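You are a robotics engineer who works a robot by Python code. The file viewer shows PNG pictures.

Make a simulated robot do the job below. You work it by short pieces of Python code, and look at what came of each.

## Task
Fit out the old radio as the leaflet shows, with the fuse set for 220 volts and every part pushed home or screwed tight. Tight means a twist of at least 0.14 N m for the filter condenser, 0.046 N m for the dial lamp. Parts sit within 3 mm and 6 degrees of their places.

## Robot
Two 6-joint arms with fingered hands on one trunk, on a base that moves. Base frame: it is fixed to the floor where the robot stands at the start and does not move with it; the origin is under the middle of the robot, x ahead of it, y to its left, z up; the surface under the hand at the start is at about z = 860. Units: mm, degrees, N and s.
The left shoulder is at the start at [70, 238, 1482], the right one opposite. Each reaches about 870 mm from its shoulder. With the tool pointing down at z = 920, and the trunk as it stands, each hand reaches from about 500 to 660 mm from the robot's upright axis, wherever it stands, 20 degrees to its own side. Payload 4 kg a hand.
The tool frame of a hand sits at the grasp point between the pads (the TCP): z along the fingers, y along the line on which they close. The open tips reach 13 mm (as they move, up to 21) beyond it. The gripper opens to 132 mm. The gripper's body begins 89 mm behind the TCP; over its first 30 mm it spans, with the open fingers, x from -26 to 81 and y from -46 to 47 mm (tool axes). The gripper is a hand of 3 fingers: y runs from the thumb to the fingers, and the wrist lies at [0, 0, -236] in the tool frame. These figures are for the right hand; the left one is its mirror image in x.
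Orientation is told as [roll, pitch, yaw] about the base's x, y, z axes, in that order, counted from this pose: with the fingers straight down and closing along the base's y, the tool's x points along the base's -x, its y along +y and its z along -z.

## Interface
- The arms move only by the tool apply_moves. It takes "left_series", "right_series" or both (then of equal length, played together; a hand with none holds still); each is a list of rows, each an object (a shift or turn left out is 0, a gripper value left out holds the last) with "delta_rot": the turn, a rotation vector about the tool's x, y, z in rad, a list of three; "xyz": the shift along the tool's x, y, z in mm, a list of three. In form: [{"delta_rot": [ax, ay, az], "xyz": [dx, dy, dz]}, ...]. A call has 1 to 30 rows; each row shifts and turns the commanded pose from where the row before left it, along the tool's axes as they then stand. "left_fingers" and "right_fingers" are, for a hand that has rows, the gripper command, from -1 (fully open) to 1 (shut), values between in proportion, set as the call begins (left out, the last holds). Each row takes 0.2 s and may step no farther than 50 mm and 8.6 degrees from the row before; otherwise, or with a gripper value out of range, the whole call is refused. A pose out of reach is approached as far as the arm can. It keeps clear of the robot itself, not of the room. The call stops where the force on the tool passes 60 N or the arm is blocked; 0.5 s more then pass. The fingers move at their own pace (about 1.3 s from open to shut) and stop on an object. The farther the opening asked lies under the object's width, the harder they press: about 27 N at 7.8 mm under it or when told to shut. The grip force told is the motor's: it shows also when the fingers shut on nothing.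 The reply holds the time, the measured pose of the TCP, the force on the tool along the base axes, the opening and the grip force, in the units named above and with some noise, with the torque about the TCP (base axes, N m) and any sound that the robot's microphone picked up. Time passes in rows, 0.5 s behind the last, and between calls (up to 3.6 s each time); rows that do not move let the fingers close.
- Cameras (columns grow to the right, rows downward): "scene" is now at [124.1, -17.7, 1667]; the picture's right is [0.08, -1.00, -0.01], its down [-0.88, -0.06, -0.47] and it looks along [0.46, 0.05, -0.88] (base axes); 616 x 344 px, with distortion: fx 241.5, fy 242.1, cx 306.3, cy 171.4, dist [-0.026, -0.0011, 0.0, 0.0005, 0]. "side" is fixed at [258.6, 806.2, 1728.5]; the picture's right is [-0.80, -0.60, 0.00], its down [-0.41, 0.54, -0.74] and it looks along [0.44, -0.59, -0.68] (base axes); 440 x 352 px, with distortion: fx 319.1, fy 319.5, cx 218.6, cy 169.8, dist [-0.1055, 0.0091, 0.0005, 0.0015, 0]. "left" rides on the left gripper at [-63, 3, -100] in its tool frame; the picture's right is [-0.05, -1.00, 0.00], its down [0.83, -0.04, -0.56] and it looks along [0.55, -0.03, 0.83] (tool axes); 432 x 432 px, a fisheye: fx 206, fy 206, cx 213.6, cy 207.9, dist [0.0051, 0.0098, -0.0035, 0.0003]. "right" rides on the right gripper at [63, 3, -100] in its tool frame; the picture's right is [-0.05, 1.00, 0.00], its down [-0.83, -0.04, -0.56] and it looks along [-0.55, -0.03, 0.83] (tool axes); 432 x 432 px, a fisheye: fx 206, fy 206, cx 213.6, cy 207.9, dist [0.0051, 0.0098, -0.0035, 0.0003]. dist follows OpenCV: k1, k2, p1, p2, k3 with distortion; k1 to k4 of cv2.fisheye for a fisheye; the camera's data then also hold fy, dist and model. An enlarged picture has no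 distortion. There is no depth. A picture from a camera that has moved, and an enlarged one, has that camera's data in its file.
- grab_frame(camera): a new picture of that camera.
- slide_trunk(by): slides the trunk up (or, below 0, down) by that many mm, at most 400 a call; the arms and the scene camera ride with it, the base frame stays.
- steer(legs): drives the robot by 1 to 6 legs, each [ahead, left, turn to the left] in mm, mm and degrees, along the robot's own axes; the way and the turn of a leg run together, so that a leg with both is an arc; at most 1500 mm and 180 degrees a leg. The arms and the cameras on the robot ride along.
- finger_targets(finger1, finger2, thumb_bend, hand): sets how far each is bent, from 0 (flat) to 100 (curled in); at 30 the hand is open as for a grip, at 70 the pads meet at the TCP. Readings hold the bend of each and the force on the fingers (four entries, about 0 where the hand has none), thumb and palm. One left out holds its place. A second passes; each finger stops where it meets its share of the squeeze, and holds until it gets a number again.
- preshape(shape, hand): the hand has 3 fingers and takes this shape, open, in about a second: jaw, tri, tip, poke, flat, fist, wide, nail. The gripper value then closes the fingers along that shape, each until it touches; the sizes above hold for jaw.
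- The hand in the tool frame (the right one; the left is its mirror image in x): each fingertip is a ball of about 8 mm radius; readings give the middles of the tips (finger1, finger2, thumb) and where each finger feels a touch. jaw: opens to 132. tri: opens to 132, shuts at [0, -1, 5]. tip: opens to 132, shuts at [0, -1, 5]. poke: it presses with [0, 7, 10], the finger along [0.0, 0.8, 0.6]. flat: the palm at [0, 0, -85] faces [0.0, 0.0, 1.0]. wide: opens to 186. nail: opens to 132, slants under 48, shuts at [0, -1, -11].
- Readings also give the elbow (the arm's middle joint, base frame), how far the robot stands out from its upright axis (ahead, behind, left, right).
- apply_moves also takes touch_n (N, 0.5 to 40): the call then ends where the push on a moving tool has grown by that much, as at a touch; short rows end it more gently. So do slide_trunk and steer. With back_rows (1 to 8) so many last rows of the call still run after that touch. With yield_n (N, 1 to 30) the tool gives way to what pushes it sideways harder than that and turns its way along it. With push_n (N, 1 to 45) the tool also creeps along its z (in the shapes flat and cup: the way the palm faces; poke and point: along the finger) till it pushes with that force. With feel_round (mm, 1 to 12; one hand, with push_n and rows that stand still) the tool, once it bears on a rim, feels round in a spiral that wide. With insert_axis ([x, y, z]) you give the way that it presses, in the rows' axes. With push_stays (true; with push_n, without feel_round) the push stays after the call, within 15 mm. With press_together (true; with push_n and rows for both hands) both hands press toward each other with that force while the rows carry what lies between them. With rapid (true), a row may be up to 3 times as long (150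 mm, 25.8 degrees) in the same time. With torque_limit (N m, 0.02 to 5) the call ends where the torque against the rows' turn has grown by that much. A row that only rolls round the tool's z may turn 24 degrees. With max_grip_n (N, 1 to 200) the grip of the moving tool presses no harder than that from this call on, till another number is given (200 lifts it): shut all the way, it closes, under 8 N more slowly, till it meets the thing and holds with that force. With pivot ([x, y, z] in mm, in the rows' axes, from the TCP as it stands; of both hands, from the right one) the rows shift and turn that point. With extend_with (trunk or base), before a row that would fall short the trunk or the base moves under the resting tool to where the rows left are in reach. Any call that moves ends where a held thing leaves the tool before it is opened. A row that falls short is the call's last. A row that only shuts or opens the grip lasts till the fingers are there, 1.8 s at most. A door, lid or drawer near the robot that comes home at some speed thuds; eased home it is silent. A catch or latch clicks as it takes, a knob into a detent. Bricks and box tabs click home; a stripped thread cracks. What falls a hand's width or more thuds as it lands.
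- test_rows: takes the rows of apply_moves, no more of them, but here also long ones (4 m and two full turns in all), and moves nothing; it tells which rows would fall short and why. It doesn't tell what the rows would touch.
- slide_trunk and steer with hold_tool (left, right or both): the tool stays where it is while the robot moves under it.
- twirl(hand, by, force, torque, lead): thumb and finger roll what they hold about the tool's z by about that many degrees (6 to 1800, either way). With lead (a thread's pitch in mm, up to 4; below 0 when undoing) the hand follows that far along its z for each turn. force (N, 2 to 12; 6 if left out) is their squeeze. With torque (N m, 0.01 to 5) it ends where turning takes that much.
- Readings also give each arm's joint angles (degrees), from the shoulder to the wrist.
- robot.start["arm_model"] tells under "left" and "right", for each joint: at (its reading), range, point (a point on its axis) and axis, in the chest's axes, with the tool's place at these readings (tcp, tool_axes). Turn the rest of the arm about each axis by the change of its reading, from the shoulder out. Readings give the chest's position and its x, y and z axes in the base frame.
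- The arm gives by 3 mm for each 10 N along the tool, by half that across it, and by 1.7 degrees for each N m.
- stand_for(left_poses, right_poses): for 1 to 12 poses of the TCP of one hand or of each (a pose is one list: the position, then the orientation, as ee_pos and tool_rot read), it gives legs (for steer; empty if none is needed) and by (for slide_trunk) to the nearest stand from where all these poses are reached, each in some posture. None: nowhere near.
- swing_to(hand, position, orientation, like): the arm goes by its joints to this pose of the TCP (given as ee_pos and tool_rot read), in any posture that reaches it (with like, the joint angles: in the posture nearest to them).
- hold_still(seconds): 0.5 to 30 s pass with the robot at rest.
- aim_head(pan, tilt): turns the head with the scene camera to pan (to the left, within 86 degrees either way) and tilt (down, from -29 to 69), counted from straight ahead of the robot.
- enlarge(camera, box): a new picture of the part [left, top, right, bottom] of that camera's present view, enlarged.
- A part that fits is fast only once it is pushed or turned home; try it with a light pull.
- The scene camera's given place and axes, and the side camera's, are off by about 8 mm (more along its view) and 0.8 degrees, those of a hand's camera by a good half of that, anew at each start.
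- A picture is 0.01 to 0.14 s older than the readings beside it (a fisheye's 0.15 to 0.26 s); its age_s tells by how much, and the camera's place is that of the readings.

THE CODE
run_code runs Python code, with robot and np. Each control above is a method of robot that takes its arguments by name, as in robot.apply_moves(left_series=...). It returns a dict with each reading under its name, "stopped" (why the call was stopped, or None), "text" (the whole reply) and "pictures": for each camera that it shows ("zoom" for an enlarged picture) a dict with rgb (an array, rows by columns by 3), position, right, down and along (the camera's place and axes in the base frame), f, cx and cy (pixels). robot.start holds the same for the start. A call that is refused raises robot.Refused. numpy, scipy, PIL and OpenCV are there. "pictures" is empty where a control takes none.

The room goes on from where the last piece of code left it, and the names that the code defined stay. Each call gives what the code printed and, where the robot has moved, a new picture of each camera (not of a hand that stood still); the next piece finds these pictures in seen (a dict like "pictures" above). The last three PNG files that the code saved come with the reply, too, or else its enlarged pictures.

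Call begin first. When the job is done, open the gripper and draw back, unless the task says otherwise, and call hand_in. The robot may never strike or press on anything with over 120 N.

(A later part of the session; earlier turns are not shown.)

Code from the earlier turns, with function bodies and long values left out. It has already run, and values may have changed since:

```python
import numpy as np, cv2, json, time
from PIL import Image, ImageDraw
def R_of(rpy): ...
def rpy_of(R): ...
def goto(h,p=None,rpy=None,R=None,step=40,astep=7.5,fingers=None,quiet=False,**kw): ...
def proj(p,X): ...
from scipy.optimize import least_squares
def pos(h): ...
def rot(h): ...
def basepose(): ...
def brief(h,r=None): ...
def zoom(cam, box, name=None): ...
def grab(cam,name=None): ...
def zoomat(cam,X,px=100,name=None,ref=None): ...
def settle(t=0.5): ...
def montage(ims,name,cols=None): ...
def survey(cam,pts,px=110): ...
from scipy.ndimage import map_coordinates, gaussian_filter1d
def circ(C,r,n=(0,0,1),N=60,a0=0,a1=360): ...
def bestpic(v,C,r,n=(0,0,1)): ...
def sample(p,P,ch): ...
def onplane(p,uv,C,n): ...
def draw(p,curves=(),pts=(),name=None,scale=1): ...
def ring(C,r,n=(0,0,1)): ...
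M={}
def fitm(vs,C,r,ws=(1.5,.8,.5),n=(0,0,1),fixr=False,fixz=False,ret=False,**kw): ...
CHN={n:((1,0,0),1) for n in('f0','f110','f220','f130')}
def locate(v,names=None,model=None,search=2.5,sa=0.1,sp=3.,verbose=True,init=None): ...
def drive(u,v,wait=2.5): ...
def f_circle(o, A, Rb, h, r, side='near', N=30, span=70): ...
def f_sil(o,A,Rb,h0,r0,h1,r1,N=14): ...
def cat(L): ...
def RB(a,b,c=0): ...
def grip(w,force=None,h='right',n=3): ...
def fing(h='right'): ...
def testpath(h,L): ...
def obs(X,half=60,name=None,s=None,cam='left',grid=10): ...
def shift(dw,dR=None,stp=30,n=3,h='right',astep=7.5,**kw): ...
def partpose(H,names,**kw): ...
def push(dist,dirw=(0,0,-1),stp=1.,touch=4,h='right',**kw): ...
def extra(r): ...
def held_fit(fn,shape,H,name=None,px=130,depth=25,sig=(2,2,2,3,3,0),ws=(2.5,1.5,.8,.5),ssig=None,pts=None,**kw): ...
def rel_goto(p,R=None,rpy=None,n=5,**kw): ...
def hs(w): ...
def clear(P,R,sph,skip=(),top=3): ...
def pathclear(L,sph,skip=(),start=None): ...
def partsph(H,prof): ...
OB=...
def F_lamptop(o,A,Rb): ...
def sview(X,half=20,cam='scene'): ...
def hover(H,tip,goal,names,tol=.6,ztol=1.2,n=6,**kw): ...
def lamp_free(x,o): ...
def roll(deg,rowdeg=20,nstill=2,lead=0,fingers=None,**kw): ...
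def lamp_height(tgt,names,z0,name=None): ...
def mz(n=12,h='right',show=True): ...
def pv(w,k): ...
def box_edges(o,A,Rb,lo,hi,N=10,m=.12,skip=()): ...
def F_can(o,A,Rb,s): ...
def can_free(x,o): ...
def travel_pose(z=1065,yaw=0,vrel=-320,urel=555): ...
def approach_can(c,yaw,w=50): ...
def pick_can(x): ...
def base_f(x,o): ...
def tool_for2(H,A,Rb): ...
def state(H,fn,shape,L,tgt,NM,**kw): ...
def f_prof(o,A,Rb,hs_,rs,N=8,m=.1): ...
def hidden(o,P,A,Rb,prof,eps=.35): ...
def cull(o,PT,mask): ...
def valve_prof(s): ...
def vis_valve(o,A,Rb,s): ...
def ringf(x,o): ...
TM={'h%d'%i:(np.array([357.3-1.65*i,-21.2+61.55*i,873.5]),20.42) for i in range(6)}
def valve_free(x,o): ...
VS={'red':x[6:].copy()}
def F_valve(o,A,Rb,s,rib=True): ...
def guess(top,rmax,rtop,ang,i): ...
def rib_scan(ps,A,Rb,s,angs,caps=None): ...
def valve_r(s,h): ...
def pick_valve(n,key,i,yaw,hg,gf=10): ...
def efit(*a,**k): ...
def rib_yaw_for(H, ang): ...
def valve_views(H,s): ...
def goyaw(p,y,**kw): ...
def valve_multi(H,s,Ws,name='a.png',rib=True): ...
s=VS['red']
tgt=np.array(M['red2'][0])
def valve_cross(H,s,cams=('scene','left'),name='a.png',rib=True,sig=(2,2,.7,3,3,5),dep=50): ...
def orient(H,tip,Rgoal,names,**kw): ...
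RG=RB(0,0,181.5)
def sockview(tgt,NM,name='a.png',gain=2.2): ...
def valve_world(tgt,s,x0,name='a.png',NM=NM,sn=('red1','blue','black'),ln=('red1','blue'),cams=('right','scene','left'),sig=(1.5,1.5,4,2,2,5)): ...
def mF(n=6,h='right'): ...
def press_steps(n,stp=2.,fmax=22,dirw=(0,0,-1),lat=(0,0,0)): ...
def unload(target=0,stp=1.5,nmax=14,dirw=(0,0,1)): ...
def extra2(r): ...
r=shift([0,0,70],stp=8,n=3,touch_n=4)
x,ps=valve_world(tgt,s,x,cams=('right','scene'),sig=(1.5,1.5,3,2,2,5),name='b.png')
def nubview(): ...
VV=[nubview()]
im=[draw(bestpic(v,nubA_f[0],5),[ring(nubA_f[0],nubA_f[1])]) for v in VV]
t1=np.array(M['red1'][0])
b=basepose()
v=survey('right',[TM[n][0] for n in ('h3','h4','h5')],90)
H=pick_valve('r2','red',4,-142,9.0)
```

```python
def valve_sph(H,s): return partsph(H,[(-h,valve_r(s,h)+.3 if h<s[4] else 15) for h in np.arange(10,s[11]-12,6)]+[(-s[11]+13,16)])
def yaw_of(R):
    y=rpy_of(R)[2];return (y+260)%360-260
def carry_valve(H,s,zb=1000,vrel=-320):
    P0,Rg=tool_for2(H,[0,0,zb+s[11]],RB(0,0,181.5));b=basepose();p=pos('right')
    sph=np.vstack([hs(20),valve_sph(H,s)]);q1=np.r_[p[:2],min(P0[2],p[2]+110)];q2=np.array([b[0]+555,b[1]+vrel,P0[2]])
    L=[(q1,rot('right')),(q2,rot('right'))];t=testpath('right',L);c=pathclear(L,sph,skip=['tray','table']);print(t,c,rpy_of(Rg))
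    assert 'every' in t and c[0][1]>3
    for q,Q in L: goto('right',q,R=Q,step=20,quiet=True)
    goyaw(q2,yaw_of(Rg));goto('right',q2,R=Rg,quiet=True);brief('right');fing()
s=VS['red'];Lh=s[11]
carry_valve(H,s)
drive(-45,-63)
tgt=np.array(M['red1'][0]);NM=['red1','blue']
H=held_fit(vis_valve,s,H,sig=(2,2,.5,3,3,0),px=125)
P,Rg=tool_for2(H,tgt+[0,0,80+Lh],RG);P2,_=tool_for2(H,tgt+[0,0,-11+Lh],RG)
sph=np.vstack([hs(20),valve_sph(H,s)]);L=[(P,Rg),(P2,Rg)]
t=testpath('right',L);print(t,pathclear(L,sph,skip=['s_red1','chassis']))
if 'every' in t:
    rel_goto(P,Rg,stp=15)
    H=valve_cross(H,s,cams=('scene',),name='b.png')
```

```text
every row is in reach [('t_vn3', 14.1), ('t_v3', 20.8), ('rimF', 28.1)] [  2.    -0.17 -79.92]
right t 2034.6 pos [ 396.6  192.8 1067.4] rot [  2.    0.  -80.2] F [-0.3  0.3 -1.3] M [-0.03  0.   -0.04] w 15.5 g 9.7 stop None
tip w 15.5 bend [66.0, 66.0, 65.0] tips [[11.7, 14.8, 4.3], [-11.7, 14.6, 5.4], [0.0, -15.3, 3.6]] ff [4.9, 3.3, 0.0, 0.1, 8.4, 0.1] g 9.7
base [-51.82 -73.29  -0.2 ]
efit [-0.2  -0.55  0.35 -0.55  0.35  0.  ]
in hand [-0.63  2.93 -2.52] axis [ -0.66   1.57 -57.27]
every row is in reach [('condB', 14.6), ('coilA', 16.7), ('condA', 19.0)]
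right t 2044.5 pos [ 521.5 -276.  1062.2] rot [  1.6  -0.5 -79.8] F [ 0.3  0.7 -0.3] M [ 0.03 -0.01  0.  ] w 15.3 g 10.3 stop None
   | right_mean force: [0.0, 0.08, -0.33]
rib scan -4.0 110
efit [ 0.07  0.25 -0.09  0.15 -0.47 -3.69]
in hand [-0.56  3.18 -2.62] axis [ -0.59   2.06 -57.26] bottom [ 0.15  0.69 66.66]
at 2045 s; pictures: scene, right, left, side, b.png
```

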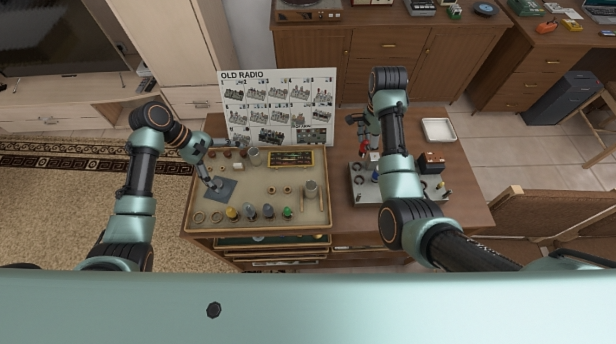

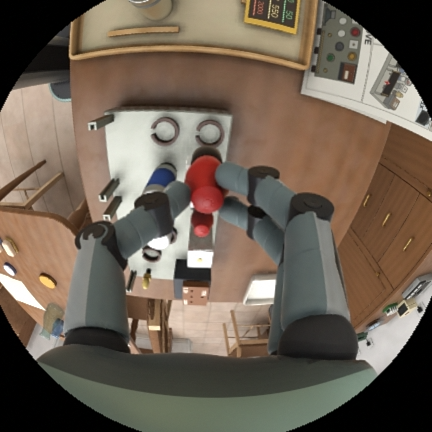

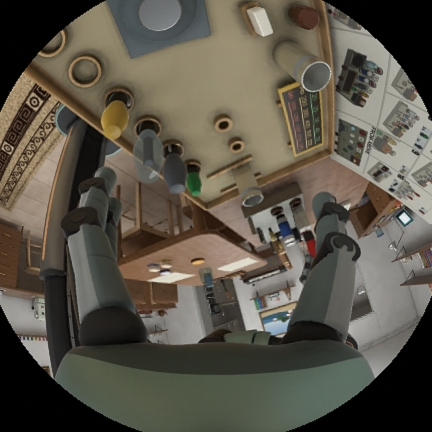

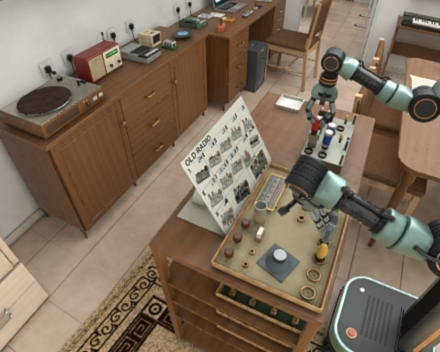

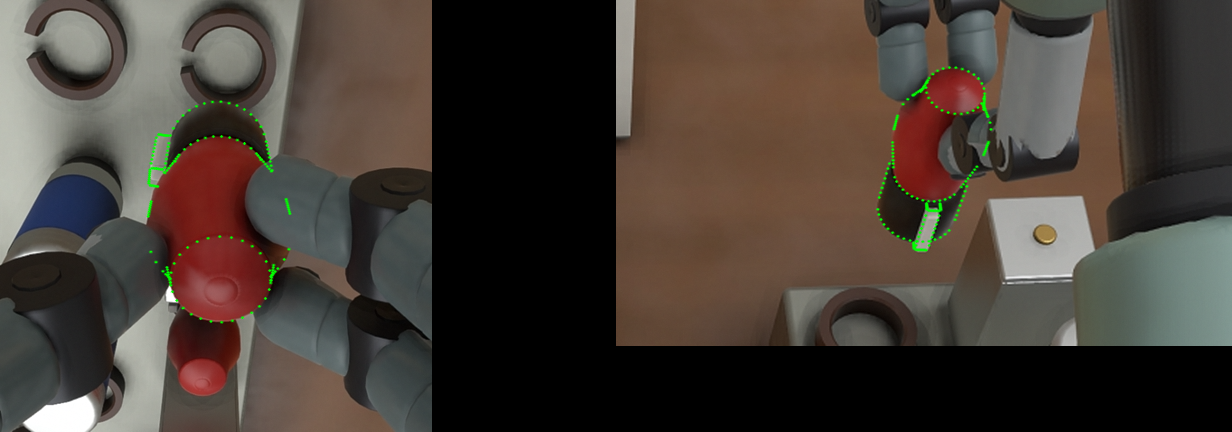

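```python
def approach_socket(H,s,tgt,NM,bias=(0,0),h0=78):
    Lh=s[11]
    orient(H,[0,0,-Lh],RG,NM)
    hover(H,[0,0,-Lh],tgt+[0,0,h0],NM,tol=1.2,ztol=3)
    r=shift([0,0,-(h0-12)],stp=6,n=4,touch_n=3)
    if r['stopped']: brief('right');extra(r);return H
    H=held_fit(vis_valve,s,H,name='b.png',sig=(2,2,.3,3,3,0),px=125)
    orient(H,[0,0,-Lh],RG,NM)
    hover(H,[0,0,-Lh],tgt+[bias[0],bias[1],2.5],NM,tol=.4,ztol=.9,n=8)
    sockview(tgt,NM,'a.png');return H
H=approach_socket(H,s,tgt,NM,bias=(.3,.1))
obs(tgt+[0,0,15],30,'c.png',grid=5)
```

```text
orient [ 0.15 -0.47  3.54]
 hover err [ 3.03  1.17 -1.96] tilt [ 0.18 -0.01]
 hover err [ 0.22 -0.17 -0.36] tilt [0.13 0.03]
efit [ 0.11 -0.05 -0.04  0.05  0.08  0.  ]
in hand [-0.45  3.13 -2.66] axis [ -0.52   1.99 -57.26]
 orient [-0.06  0.28 -0.07]
 hover err [ -1.02  -0.03 -11.31] tilt [-0.28 -0.06]
 hover err [ 0.53 -0.74 -1.29] tilt [-0.31  0.03]
 hover err [ 1.07 -4.47 -0.45] tilt [-0.22 -0.05]
 hover err [-1.94  3.34 -0.04] tilt [-0.32 -0.05]
 hover err [-0.18  0.7  -0.32] tilt [-0.28  0.03]
 hover err [-0.37  0.1   0.36] tilt [-0.32 -0.02]
locate d [-1.31 -1.73 -0.51] rot [-0.01  0.   -0.  ] {'red1': 0.48, 'blue': 0.92}
at 2059 s; pictures: scene, right, side, b.png, a.png, c.png
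```

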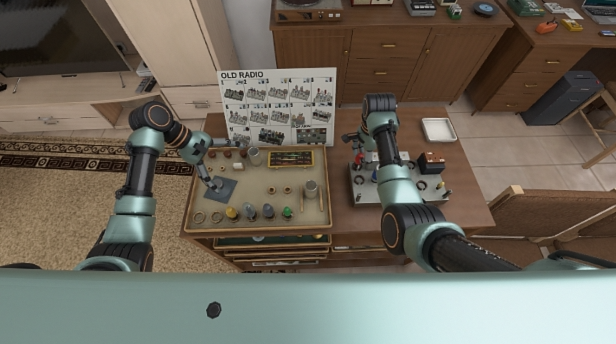

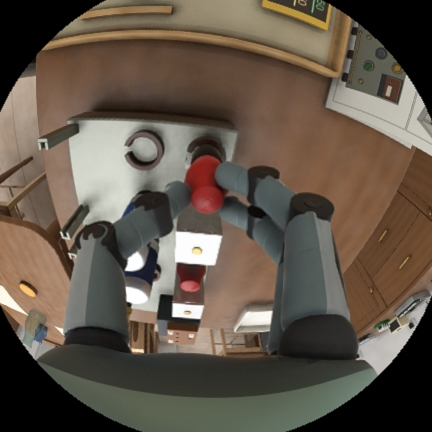

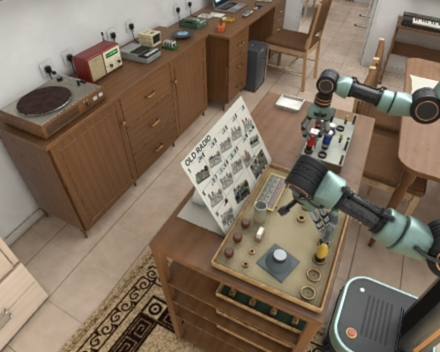

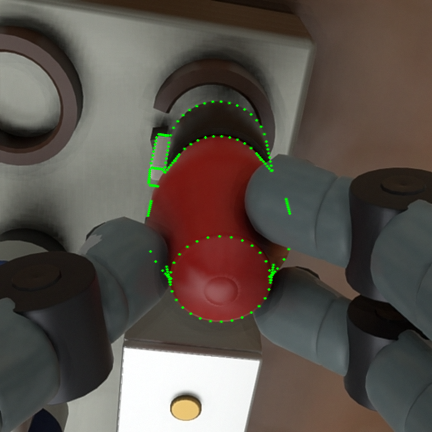

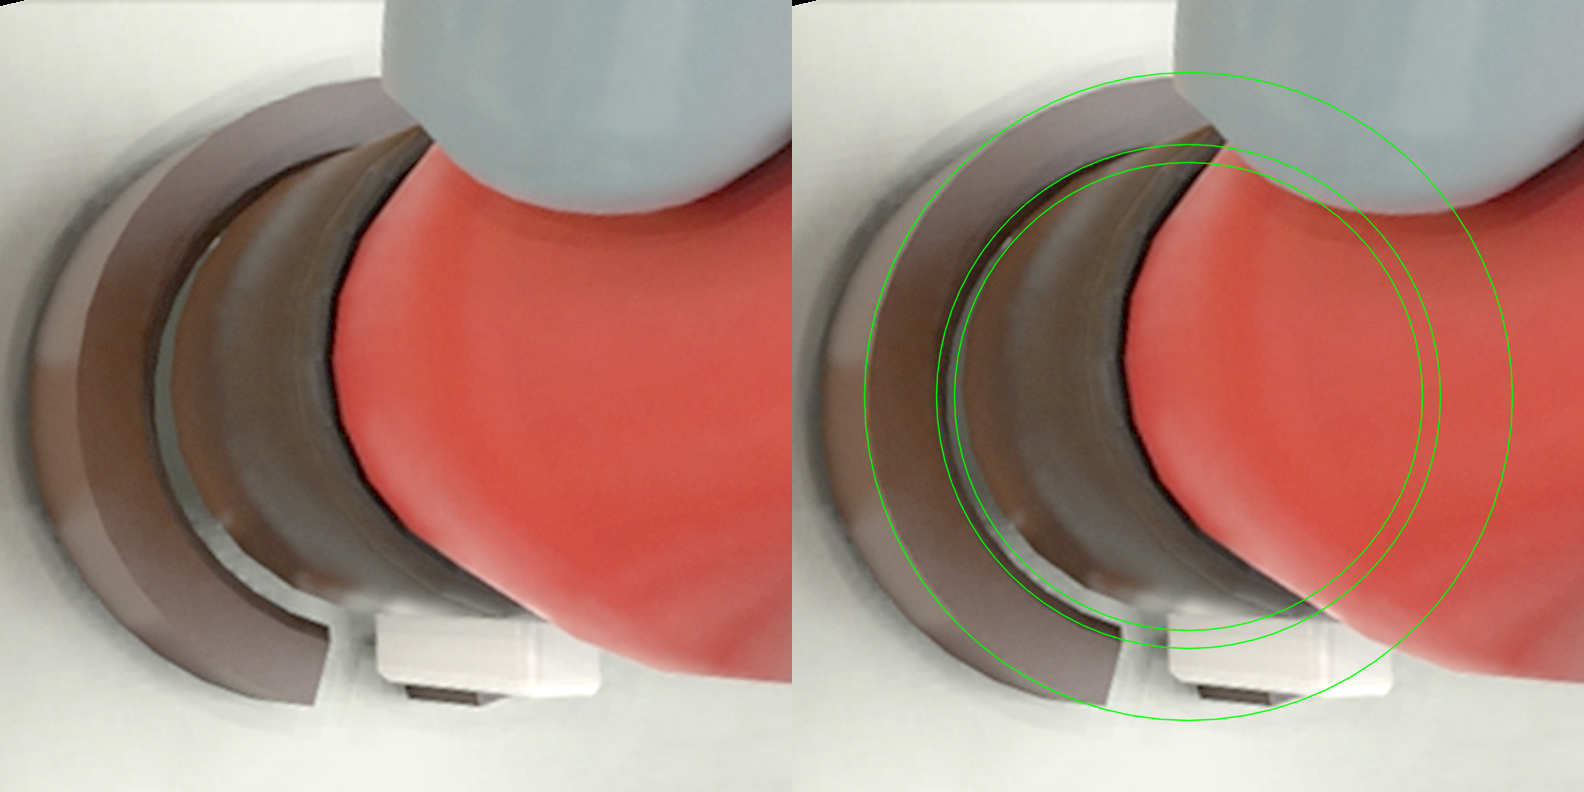

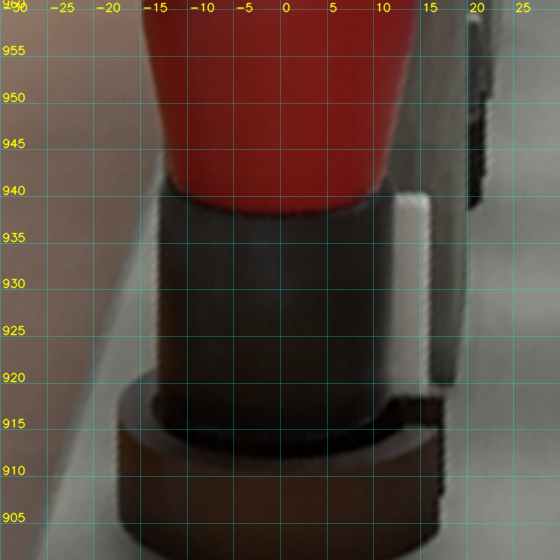

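```python
def hover(H,tip,goal,names,tol=.6,ztol=1.2,n=6,**kw):
    last=None
    for i in range(n):
        for k in range(3):
            A,Rb,v=partpose(H,names,verbose=False,**(dict(kw,init=last,search=1.5) if last is not None else kw))
            if last is None or np.linalg.norm((v[0]['d']-last)[:2])<3: break
        last=v[0]['d'].copy()
        e=np.array(goal)-(A+Rb@np.array(tip,float));print(' hover err',e.round(2),'tilt',(Rb[:2,2]*57.3).round(2),'d',last.round(1))
        if np.linalg.norm(e[:2])<tol and abs(e[2])<ztol: return True
        if i==n-1: return False
        shift(e*(.9 if np.linalg.norm(e)>2.5 else .6),stp=4,n=6)
hover(H,[0,0,-Lh],tgt+[0,0,2.],NM,tol=.35,ztol=.9,n=8)
z0=pos('right')[2]
r=push(9,stp=.5,touch=5)
print('down',z0-pos('right')[2]);fing()
H=state(H,vis_valve,s,Lh,tgt,NM,sig=(2,2,.5,3,3,0),px=125)
v=sockview(tgt,NM,'a.png')
obs(tgt+[0,0,15],30,'c.png',grid=5)
```

```text
hover err [-0.68 -0.   -0.18] tilt [-0.33 -0.02] d [-1.3 -1.7 -0.3]
 hover err [0.15 0.48 0.74] tilt [-0.22  0.04] d [-0.5 -1.7  0.2]
 hover err [0.15 0.4  0.73] tilt [-0.22  0.03] d [-0.5 -1.6  0.3]
 hover err [-0.15  0.83 -0.92] tilt [-0.42  0.  ] d [-0.8 -1.8 -0.4]
 hover err [ 0.55 -0.29  0.78] tilt [-0.28  0.03] d [-0.5 -2.5 -0.4]
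 hover err [ 0.32  0.19 -0.53] tilt [-0.24 -0.03] d [-0.  -2.1  0.9]
 hover err [ 0.35  0.18 -0.5 ] tilt [-0.23 -0.03] d [-0.  -2.1  0.9]
 hover err [ 0.35  0.18 -0.5 ] tilt [-0.23 -0.03] d [-0.  -2.1  1. ]
right t 2073.0 pos [ 525.6 -275.2  979.6] rot [  2.2  -0.5 -76.4] F [ 0.2 -0.2  0.2] M [ 0.01  0.02 -0.01] w 15.6 g 9.8 stop stopped in row 15 (right hand): the force on the tool changed by as much as was asked; the commanded pose now lies on the row's line, as far along as the tool got
   | stopped in row 15 (right hand): the force on the tool changed by as much as was asked; the commanded pose now lies on the row's line, as far along as the tool got
down 5.199999999999932
tip w 15.6 bend [66.0, 66.0, 65.0] tips [[11.7, 14.8, 4.3], [-11.7, 14.6, 5.4], [0.0, -15.3, 3.6]] ff [4.6, 4.7, 0.0, 0.1, 8.8, 0.1] g 9.8
in hand [-0.7   3.3  -1.99] axis [ -0.53   2.68 -57.23]
 bottom [ 0.62  0.44 -3.02] tilt [0.46 0.18] yaw -178.5
locate d [-1.16 -1.78  0.41] rot [-0.01  0.01  0.02] {'red1': 0.54, 'blue': 0.94}
at 2073 s; pictures: scene, right, side, a.png, c.png
```

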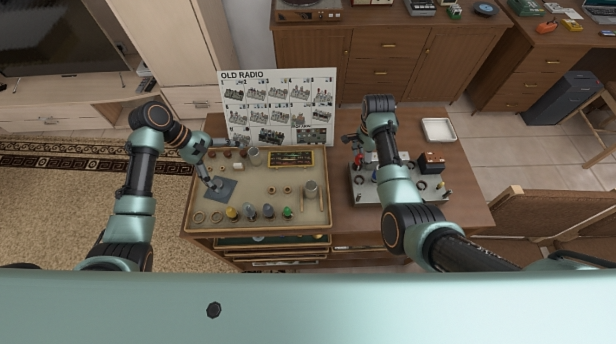

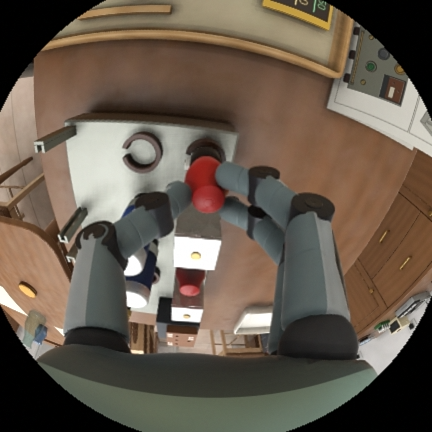

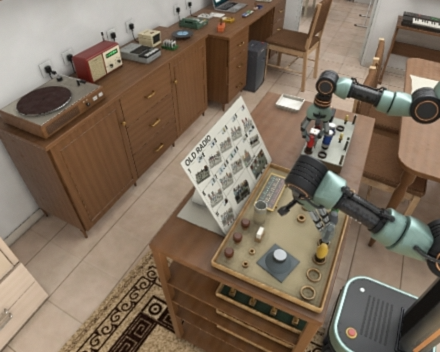

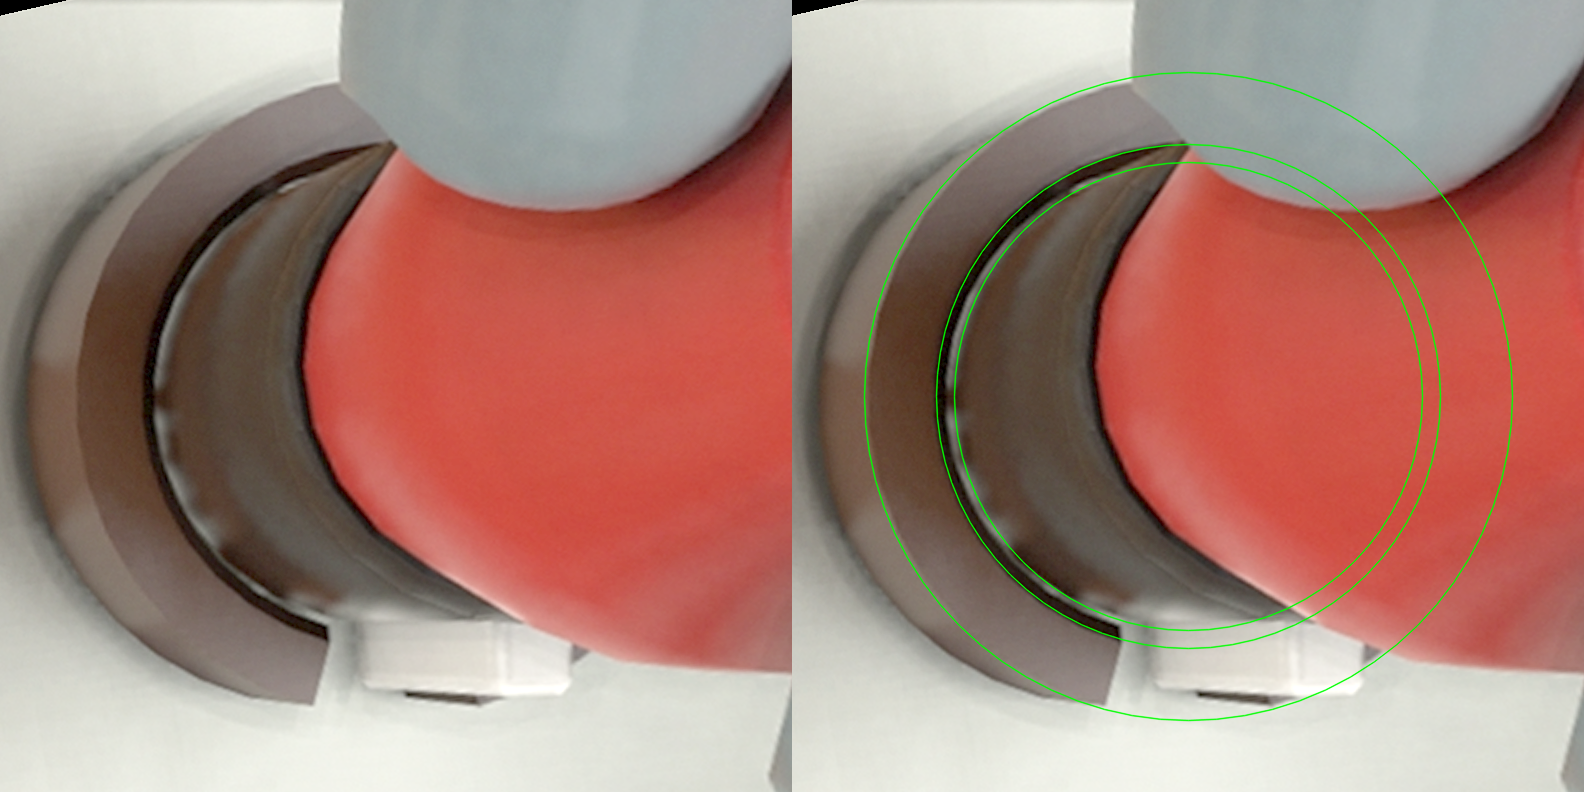

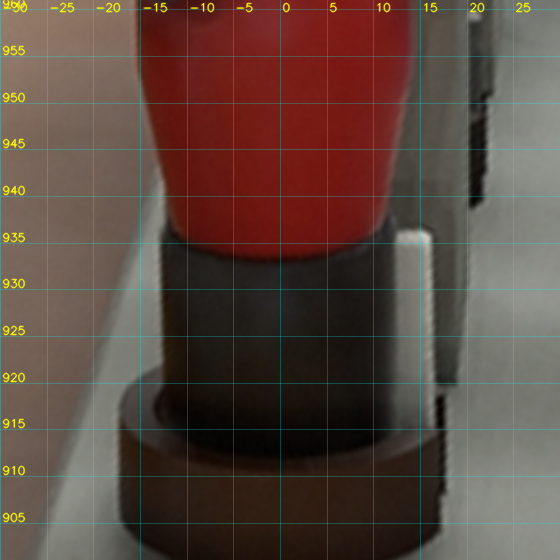

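```python
press_steps(12,2.2,21,lat=np.array([-.15,-.05,0]))
obs(tgt+[0,0,15],30,'c.png',grid=5)
```

```text
0 [ 525.3 -274.8  979.4] [ 0.4 -0.9  2.4] w 15.6 [4.2, 6.3, 0.0, 0.1, 9.2]
1 [ 524.7 -274.2  976.6] [0.1 0.2 4.5] w 15.5 [4.7, 6.4, 0.0, 0.0, 9.7]
2 [ 524.7 -274.2  976.2] [0.1 0.5 6.1] w 15.5 [4.8, 6.9, 0.1, 0.0, 10.1]
3 [ 525.4 -274.5  975.7] [0.3 0.4 9.3] w 15.2 [6.0, 7.3, 0.1, 0.0, 11.6]
4 [ 524.1 -273.9  975.7] [ 0.1  0.3 11. ] w 15.3 [6.4, 7.6, 0.0, 0.0, 12.7]
5 [ 526.5 -273.   974.4] [-0.2  0.4 13.5] w 16.2 [6.8, 7.6, 0.1, 0.0, 14.3]
6 [ 526.5 -275.   969.6] [ 0.1  0.2 11.5] w 16.5 [6.7, 7.5, 0.1, 0.1, 13.4]
['heard: snap']
at 2082 s; pictures: scene, right, side, c.png
```

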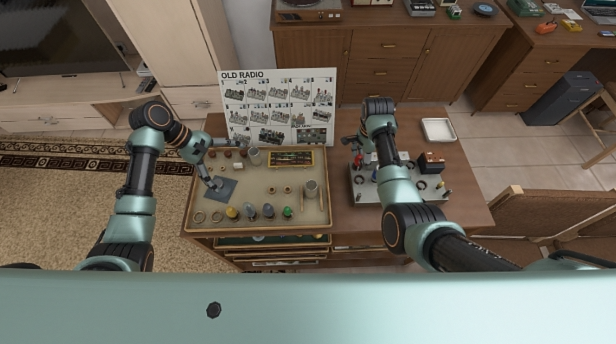

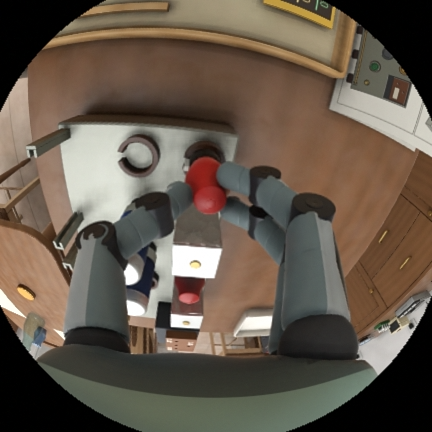

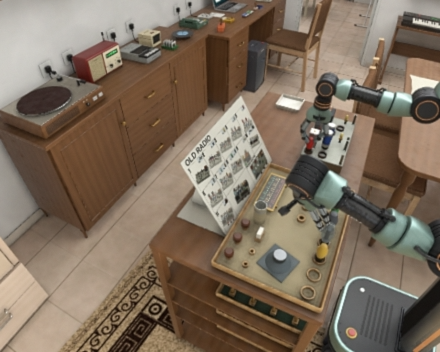

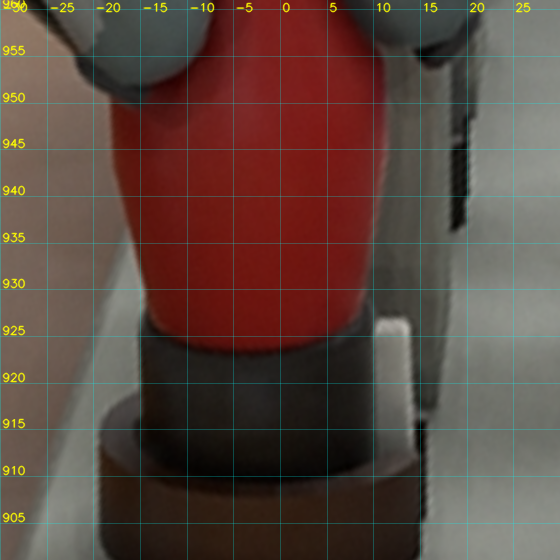

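```python
ims=[obs(tgt+[0,0,5],25,grid=5)]
press_steps(3,2.2,16,lat=np.array([-.25,0,0]));ims.append(obs(tgt+[0,0,5],25,grid=5))
press_steps(3,2.2,22,lat=np.array([-.2,0,0]));ims.append(obs(tgt+[0,0,5],25,grid=5))
montage([np.clip((i/255.)**.7*255*1.2,0,255).astype(np.uint8) for i in ims],'a.png',3)
```

```text
0 [ 526.5 -274.8  969.4] [-0.3 -0.7 15.7] w 16.8 [7.0, 8.4, 0.0, 0.0, 14.9]
1 [ 525.3 -273.7  970.7] [-0.5 -1.  19.1] w 16.7 [7.8, 8.0, 0.0, 0.0, 15.0]
0 [ 525.4 -273.8  970.4] [-2.2 -0.6 23.3] w 16.9 [8.6, 8.5, 0.0, 0.0, 17.3]
at 2086 s; pictures: scene, side, a.png
```

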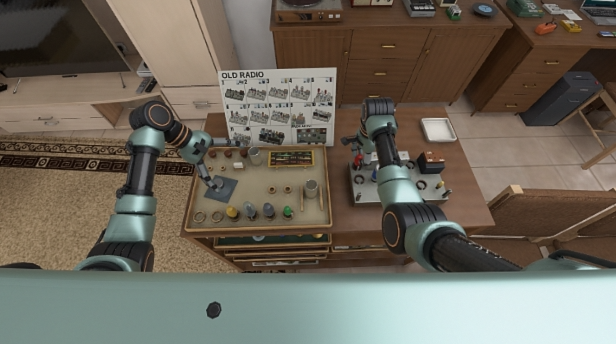

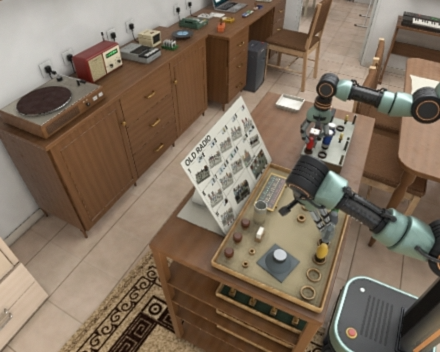

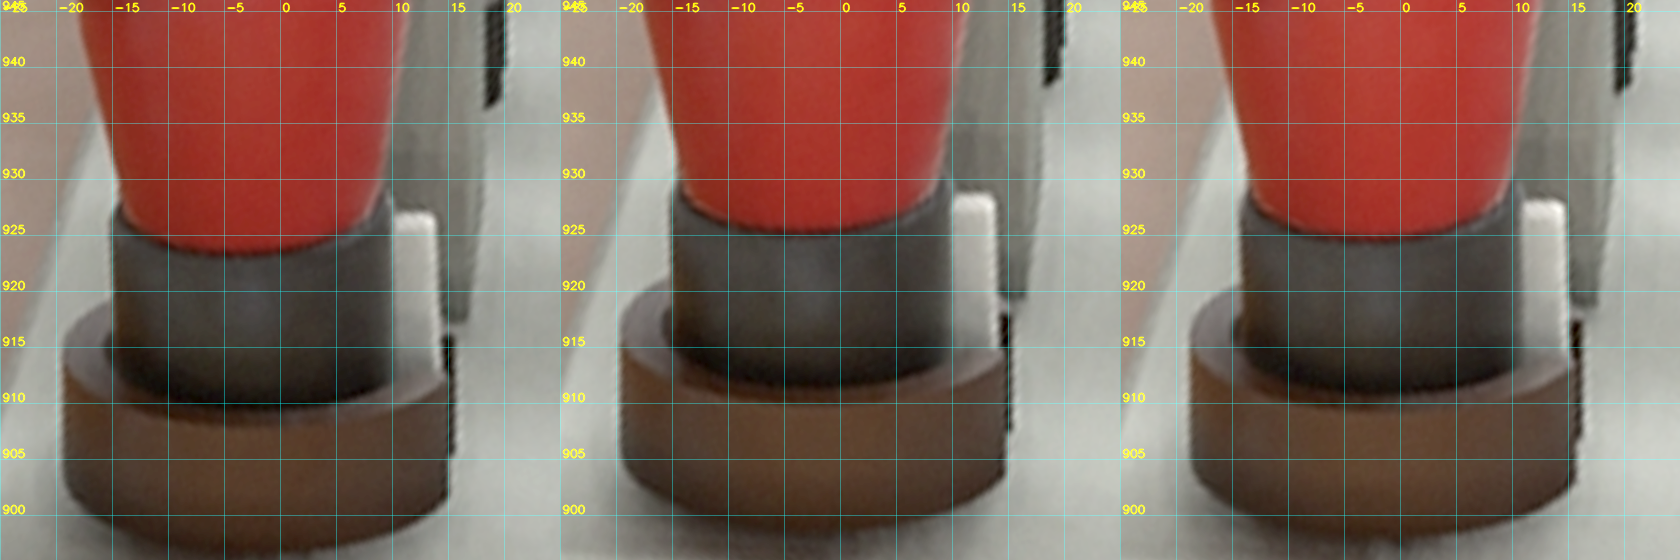

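```python
unload(-3.)
grip(32,n=6);brief('right');fing()
r=shift([0,0,75],stp=8,n=3,touch_n=4);brief('right');extra(r)
x,ps=valve_world(tgt,s,list(tgt+[0,0,Lh-10])+[0,0,181.5],NM=['blue','nubA'],sn=('blue','nubA'),ln=('blue',),cams=('right','scene'),sig=(1.5,1.5,3,2,2,5),name='b.png')
OB['v_red1']=('cyl',tgt[0],tgt[1],15,905,961);OB['vn_red1']=('cyl',tgt[0],tgt[1],10.5,905,976)
b=grab('scene');z1=zoomat('scene',tgt+[-10,0,0],30,ref=b);Image.fromarray(np.clip((z1['rgb']/255.)**.6*255*1.2,0,255).astype(np.uint8)).save('a.png')
```

```text
unload [ 525.3 -273.9  970.6] [-1.1 -1.1 16. ]
 unload [ 525.  -273.9  969.8] [ 0.6 -0.6  9.1]
 unload [ 522.9 -274.8  971.8] [0.8 0.6 3.2]
 unload [ 522.7 -274.5  972.5] [ 0.4  2.3 -1.7]
 unload [ 522.4 -274.6  972.5] [ 0.8  1.9 -1.3]
 unload [ 522.7 -274.6  972.8] [ 0.1  1.7 -3. ]
right t 2095.7 pos [ 523.  -275.6  973.5] rot [  2.2  -0.5 -76.3] F [-0.4  0.7  0.9] M [0.   0.01 0.  ] w 30.4 g 0.1 stop None
tip w 30.4 bend [61.0, 60.0, 61.0] tips [[12.0, 23.8, 6.1], [-12.0, 23.8, 5.9], [0.4, -25.7, 4.7]] ff [0.0, 0.0, 0.0, 0.0, 0.0, 0.1] g 0.1
right t 2099.5 pos [ 523.2 -274.3 1048.1] rot [  2.2  -0.5 -76.3] F [ 0.4 -1.   0.2] M [ 0.02 -0.    0.01] w 30.4 g 0.0 stop None
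   | right_mean force: [-0.05, -0.01, 0.47]
locate d [-1.7  -1.81 -1.31] rot [-0.04  0.03  0.04] {'blue': 0.92, 'nubA': 1.0}
locate d [ 1.87 -1.42 -0.79] rot [-0.04  0.02  0.06] {'blue': 0.85, 'nubA': 1.0}
efit [ 525.96 -275.4   976.76   -1.23   -0.34  180.17]
bottom [ 0.32 -0.03 -8.55] tilt [-0.34  1.23]
at 2100 s; pictures: scene, right, side, b.png, a.png
```

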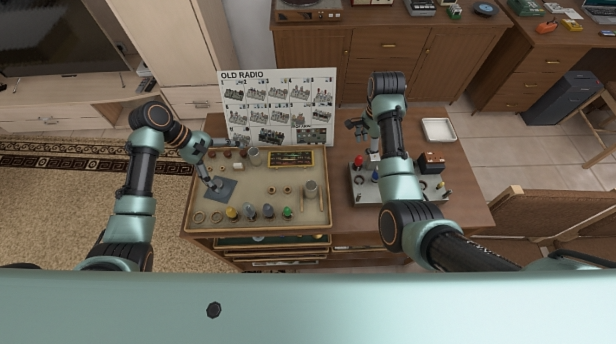

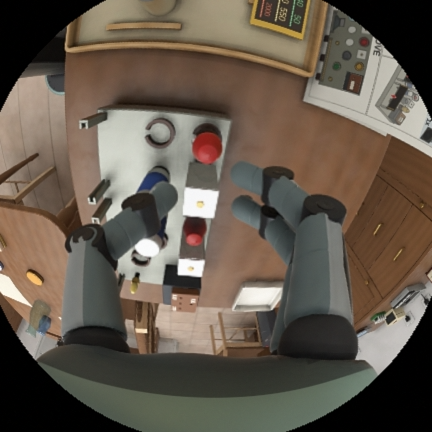

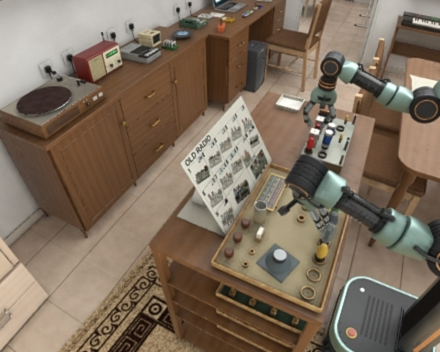

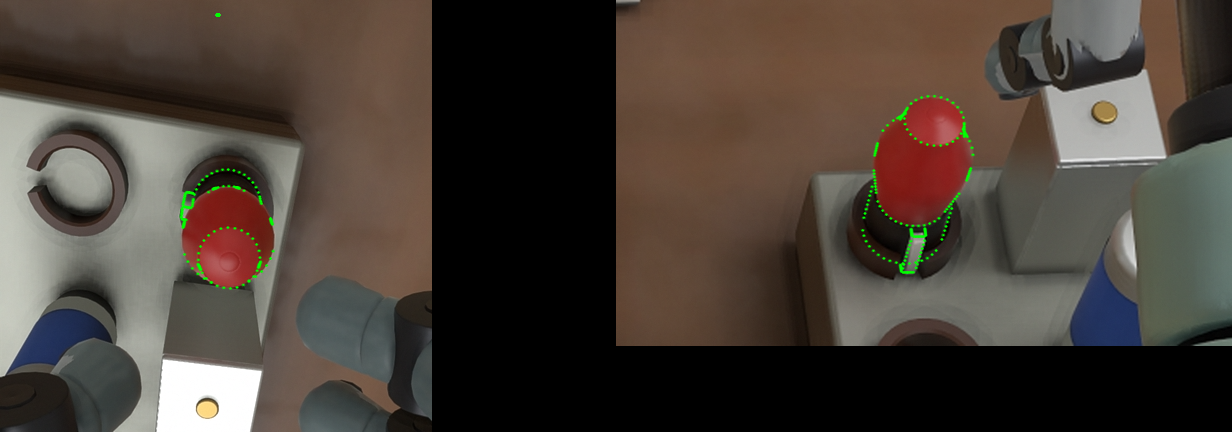

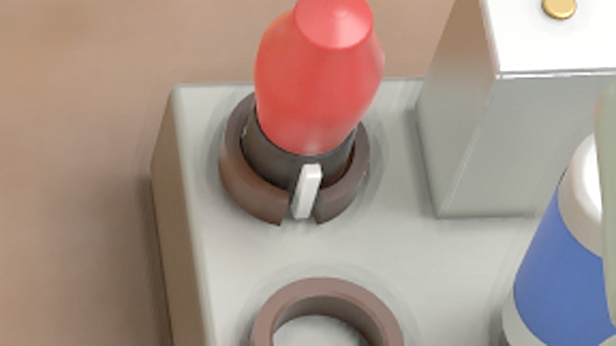

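```python
b=basepose();goyaw([b[0]+555,b[1]-320,1070],0);brief('right')
z1=zoom('scene',[275,68,340,125]);z2=zoom('scene',[218,100,285,150]);z3=zoom('scene',[275,100,340,150])
montage([z1['rgb'],z2['rgb'],z3['rgb']],'a.png',2)
ims=[obs([576.2,107.5,903],50,grid=10),obs([436.1,-104.4,903],50,grid=10),obs([436.1,-104.4,903],50,grid=10,cam='scene')];montage(ims,'b.png',3)
```

```text
right t 2102.3 pos [ 504.4 -395.5 1070.8] rot [-0.2  0.   0. ] F [-0.7 -0.2  0.3] M [-0.03  0.   -0.01] w 30.4 g 0.0 stop None
at 2102 s; pictures: scene, right, side, a.png, b.png
```

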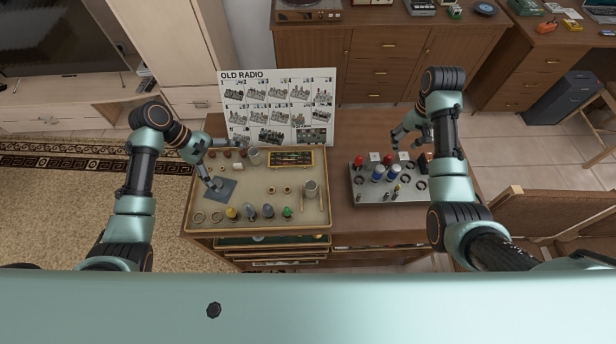

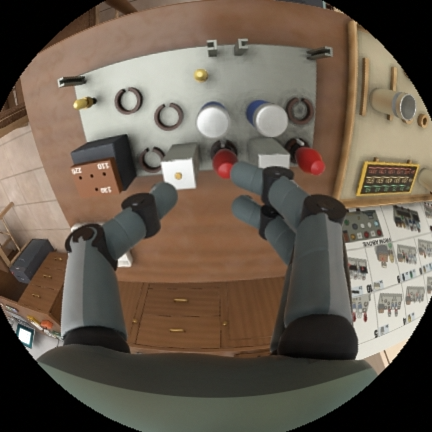

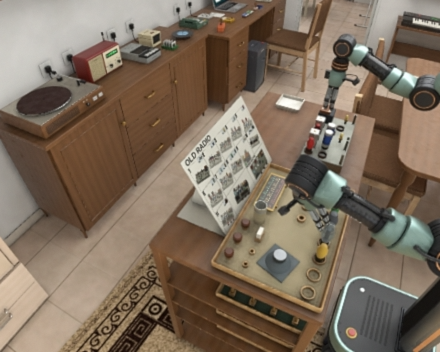

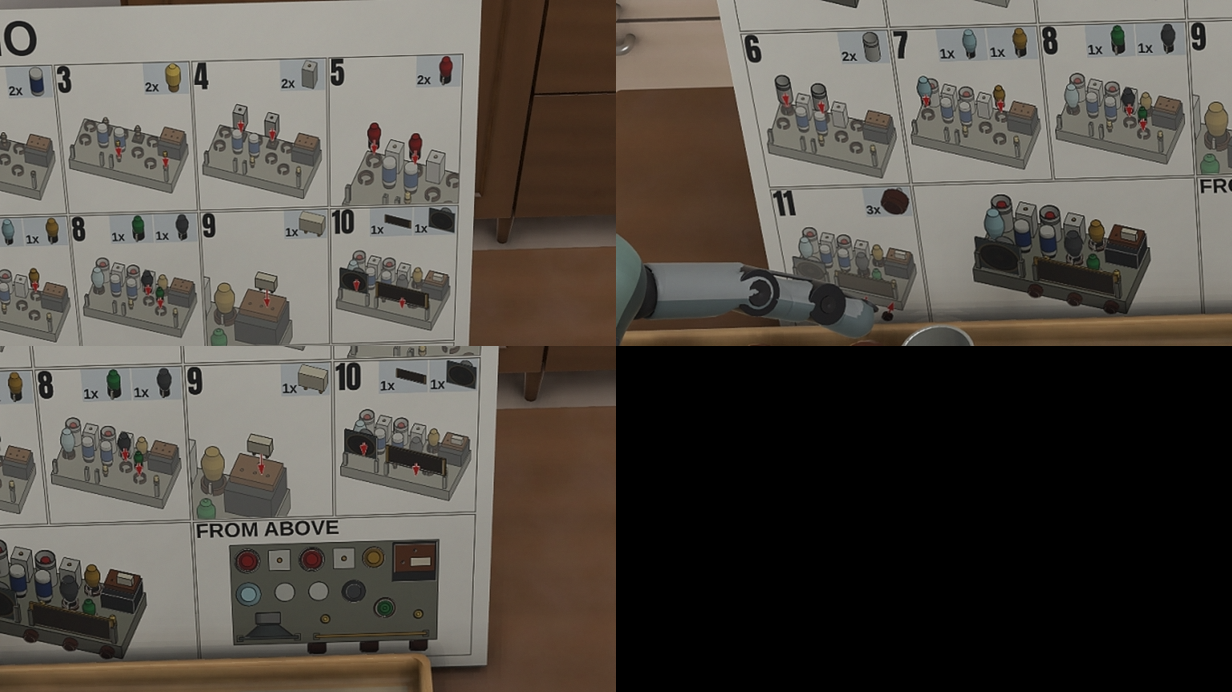

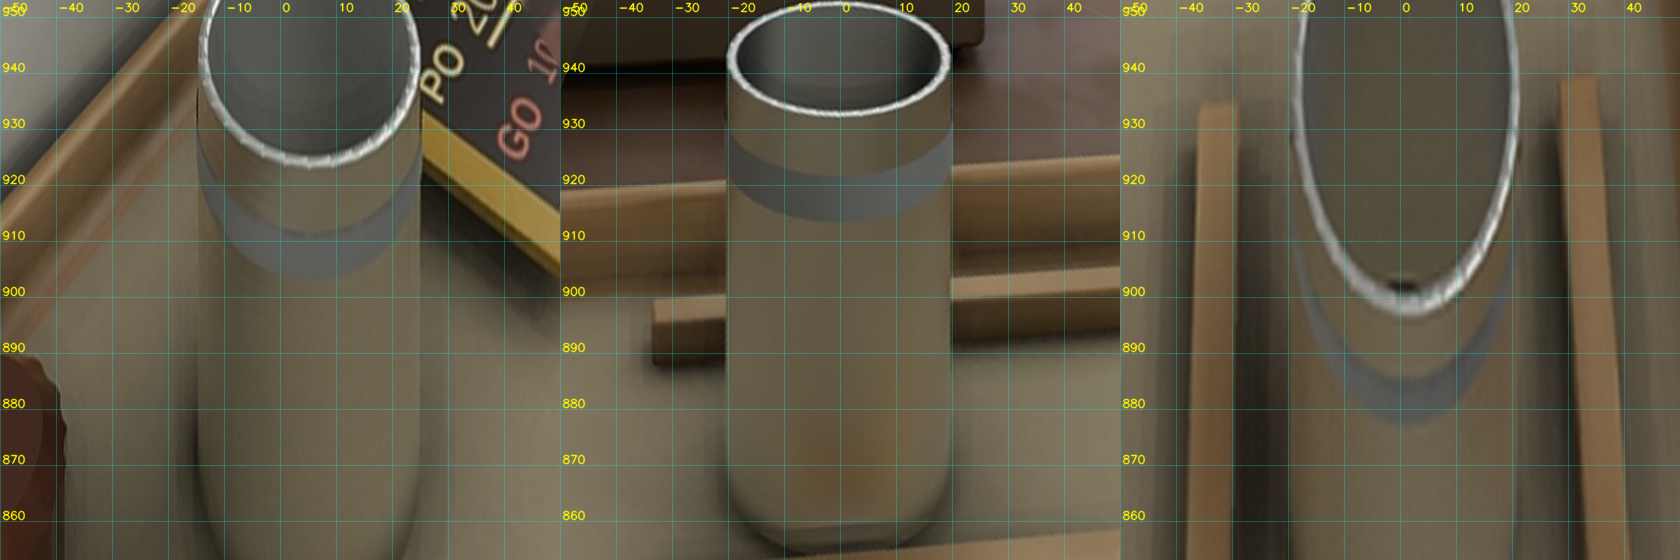

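```python
def F_shield(o,A,Rb,s):
    ro,ri,L,b1,b2=s
    F=[f_circle(o,A,Rb,0,ro,'all',N=36),f_circle(o,A,Rb,0,ri,'all',N=36),f_sil(o,A,Rb,-3,ro,-L+2,ro,N=16),f_circle(o,A,Rb,-L,ro,N=22,span=66),f_circle(o,A,Rb,-b1,ro,N=14,span=60),f_circle(o,A,Rb,-b2,ro,N=14,span=60)]
    return cat(F)
def shield_free(x,o): return F_shield(o,x[:3],RB(x[3],x[4],0),x[5:])
drive(-100,200)
SV=[]
c=np.array([436.1,-104.4,938.5])
for yaw,dp in((0,[10,0,60]),(-80,[0,-5,45])):
    L=[(c+dp+[0,0,30],R_of([0,0,yaw])),(c+dp,R_of([0,0,yaw]))];print(testpath('right',L),pathclear(L,hs(32)))
    for q,Q in L: goto('right',q,R=Q,quiet=True)
    if yaw==0: grip(56,n=2)
    settle(1.);SV.append(survey('right',[c+[0,0,-25]],140))
ps=[v[1] for v in SV]
x=efit(ps,shield_free,list(c)+[0,0,20,18.4,73.5,11,19],[4,4,3,0,0,1,1,3,2,2],ws=(3,2,1,.6,.4),name='a.png',po=.7)
print(x)
```

```text
base [-101.47  201.56   -0.1 ]
every row is in reach [('t_sh2', 44.8), ('t_vn0', 101.4), ('t_v0', 107.0)]
every row is in reach [('t_sh2', 30.0), ('rimR', 98.3), ('t_vn0', 101.3)]
efit [ 435.25 -103.15  945.95    0.      0.     18.28]
[ 435.25 -103.15  945.95    0.      0.     18.28   18.27   81.77    0.04   19.89]
at 2116 s; pictures: scene, right, left, side, a.png
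```

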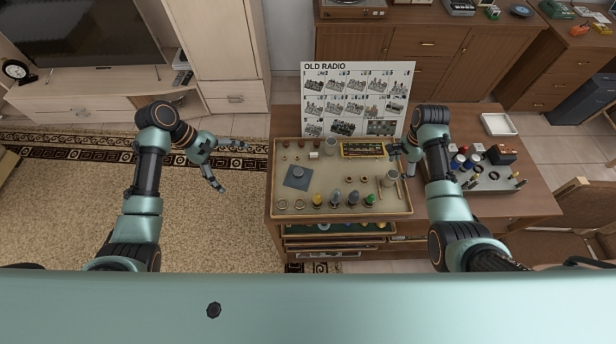

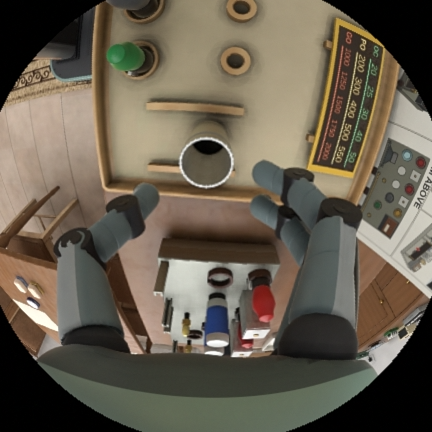

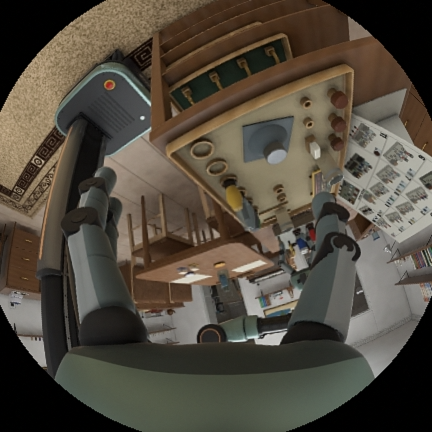

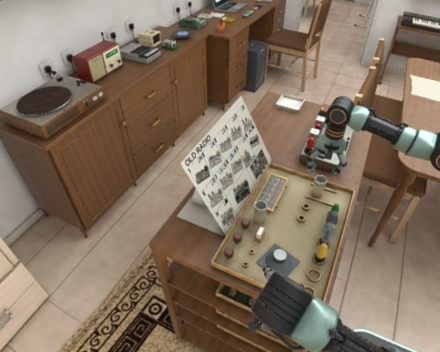

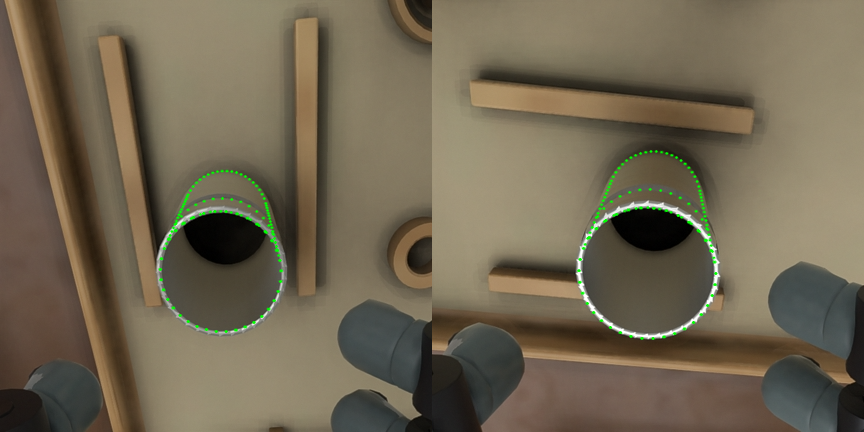

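```python
def rim_edges(p,C,r,n=(0,0,1),w=3.,N=72):
    """finds the bright rim: returns pixel points of its inner and outer edge"""
    P=circ(C,r,n,N);D=(P-np.array(C))/r;t=np.linspace(-w,w,121)
    I=sample(p,P[:,None]+t[None,:,None]*D[:,None],(.33,.33,.33));I=gaussian_filter1d(I,.12/(t[1]-t[0]),axis=1);G=np.gradient(I,axis=1)
    ui=[];uo=[]
    for i in range(N):
        k=int(gaussian_filter1d(I[i],.4/(t[1]-t[0])).argmax());m=int(1.5/(t[1]-t[0]))
        if k<3 or k>117: continue
        a=max(k-m,0)+G[i,max(k-m,0):k].argmax();b=k+G[i,k:k+m].argmin()
        if G[i,a]>.8: ui.append(P[i]+t[a]*D[i])
        if G[i,b]<-.8: uo.append(P[i]+t[b]*D[i])
    return proj(p,np.array(ui)),proj(p,np.array(uo))
C=np.array([435.5,-103.5,943.]);ro,ri=20,18.4
for it in range(3):
    E=[rim_edges(p,C,(ro+ri)/2,w=3 if it==0 else 2) for p in ps]
    def f(x):
        out=[]
        for p,(ui,uo) in zip(ps,E):
            for u_,r_ in((ui,x[4]),(uo,x[3])): out.append(np.linalg.norm(onplane(p,u_,x[:3],(0,0,1))-x[:3],axis=1)-r_)
        return np.concatenate(out)
    sol=least_squares(f,np.r_[C,ro,ri],loss='cauchy',f_scale=.2);C=sol.x[:3];ro,ri=sol.x[3:];print(sol.x,np.std(sol.fun))
z=zoomat('right',C+[0,0,-30],75);Image.fromarray(np.clip((z['rgb']/255.)**.7*255*1.2,0,255).astype(np.uint8)).save('a.png')
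obs([C[0],C[1],903],55,'b.png',grid=10)
```

```text
[ 435.61 -103.98  942.04   19.59   18.51] 0.2583229972842133
[ 435.62 -103.96  942.09   19.6    18.5 ] 0.2567095683317168
[ 435.62 -103.96  942.09   19.6    18.5 ] 0.2576969148680454
at 2116 s; pictures: a.png, b.png
```

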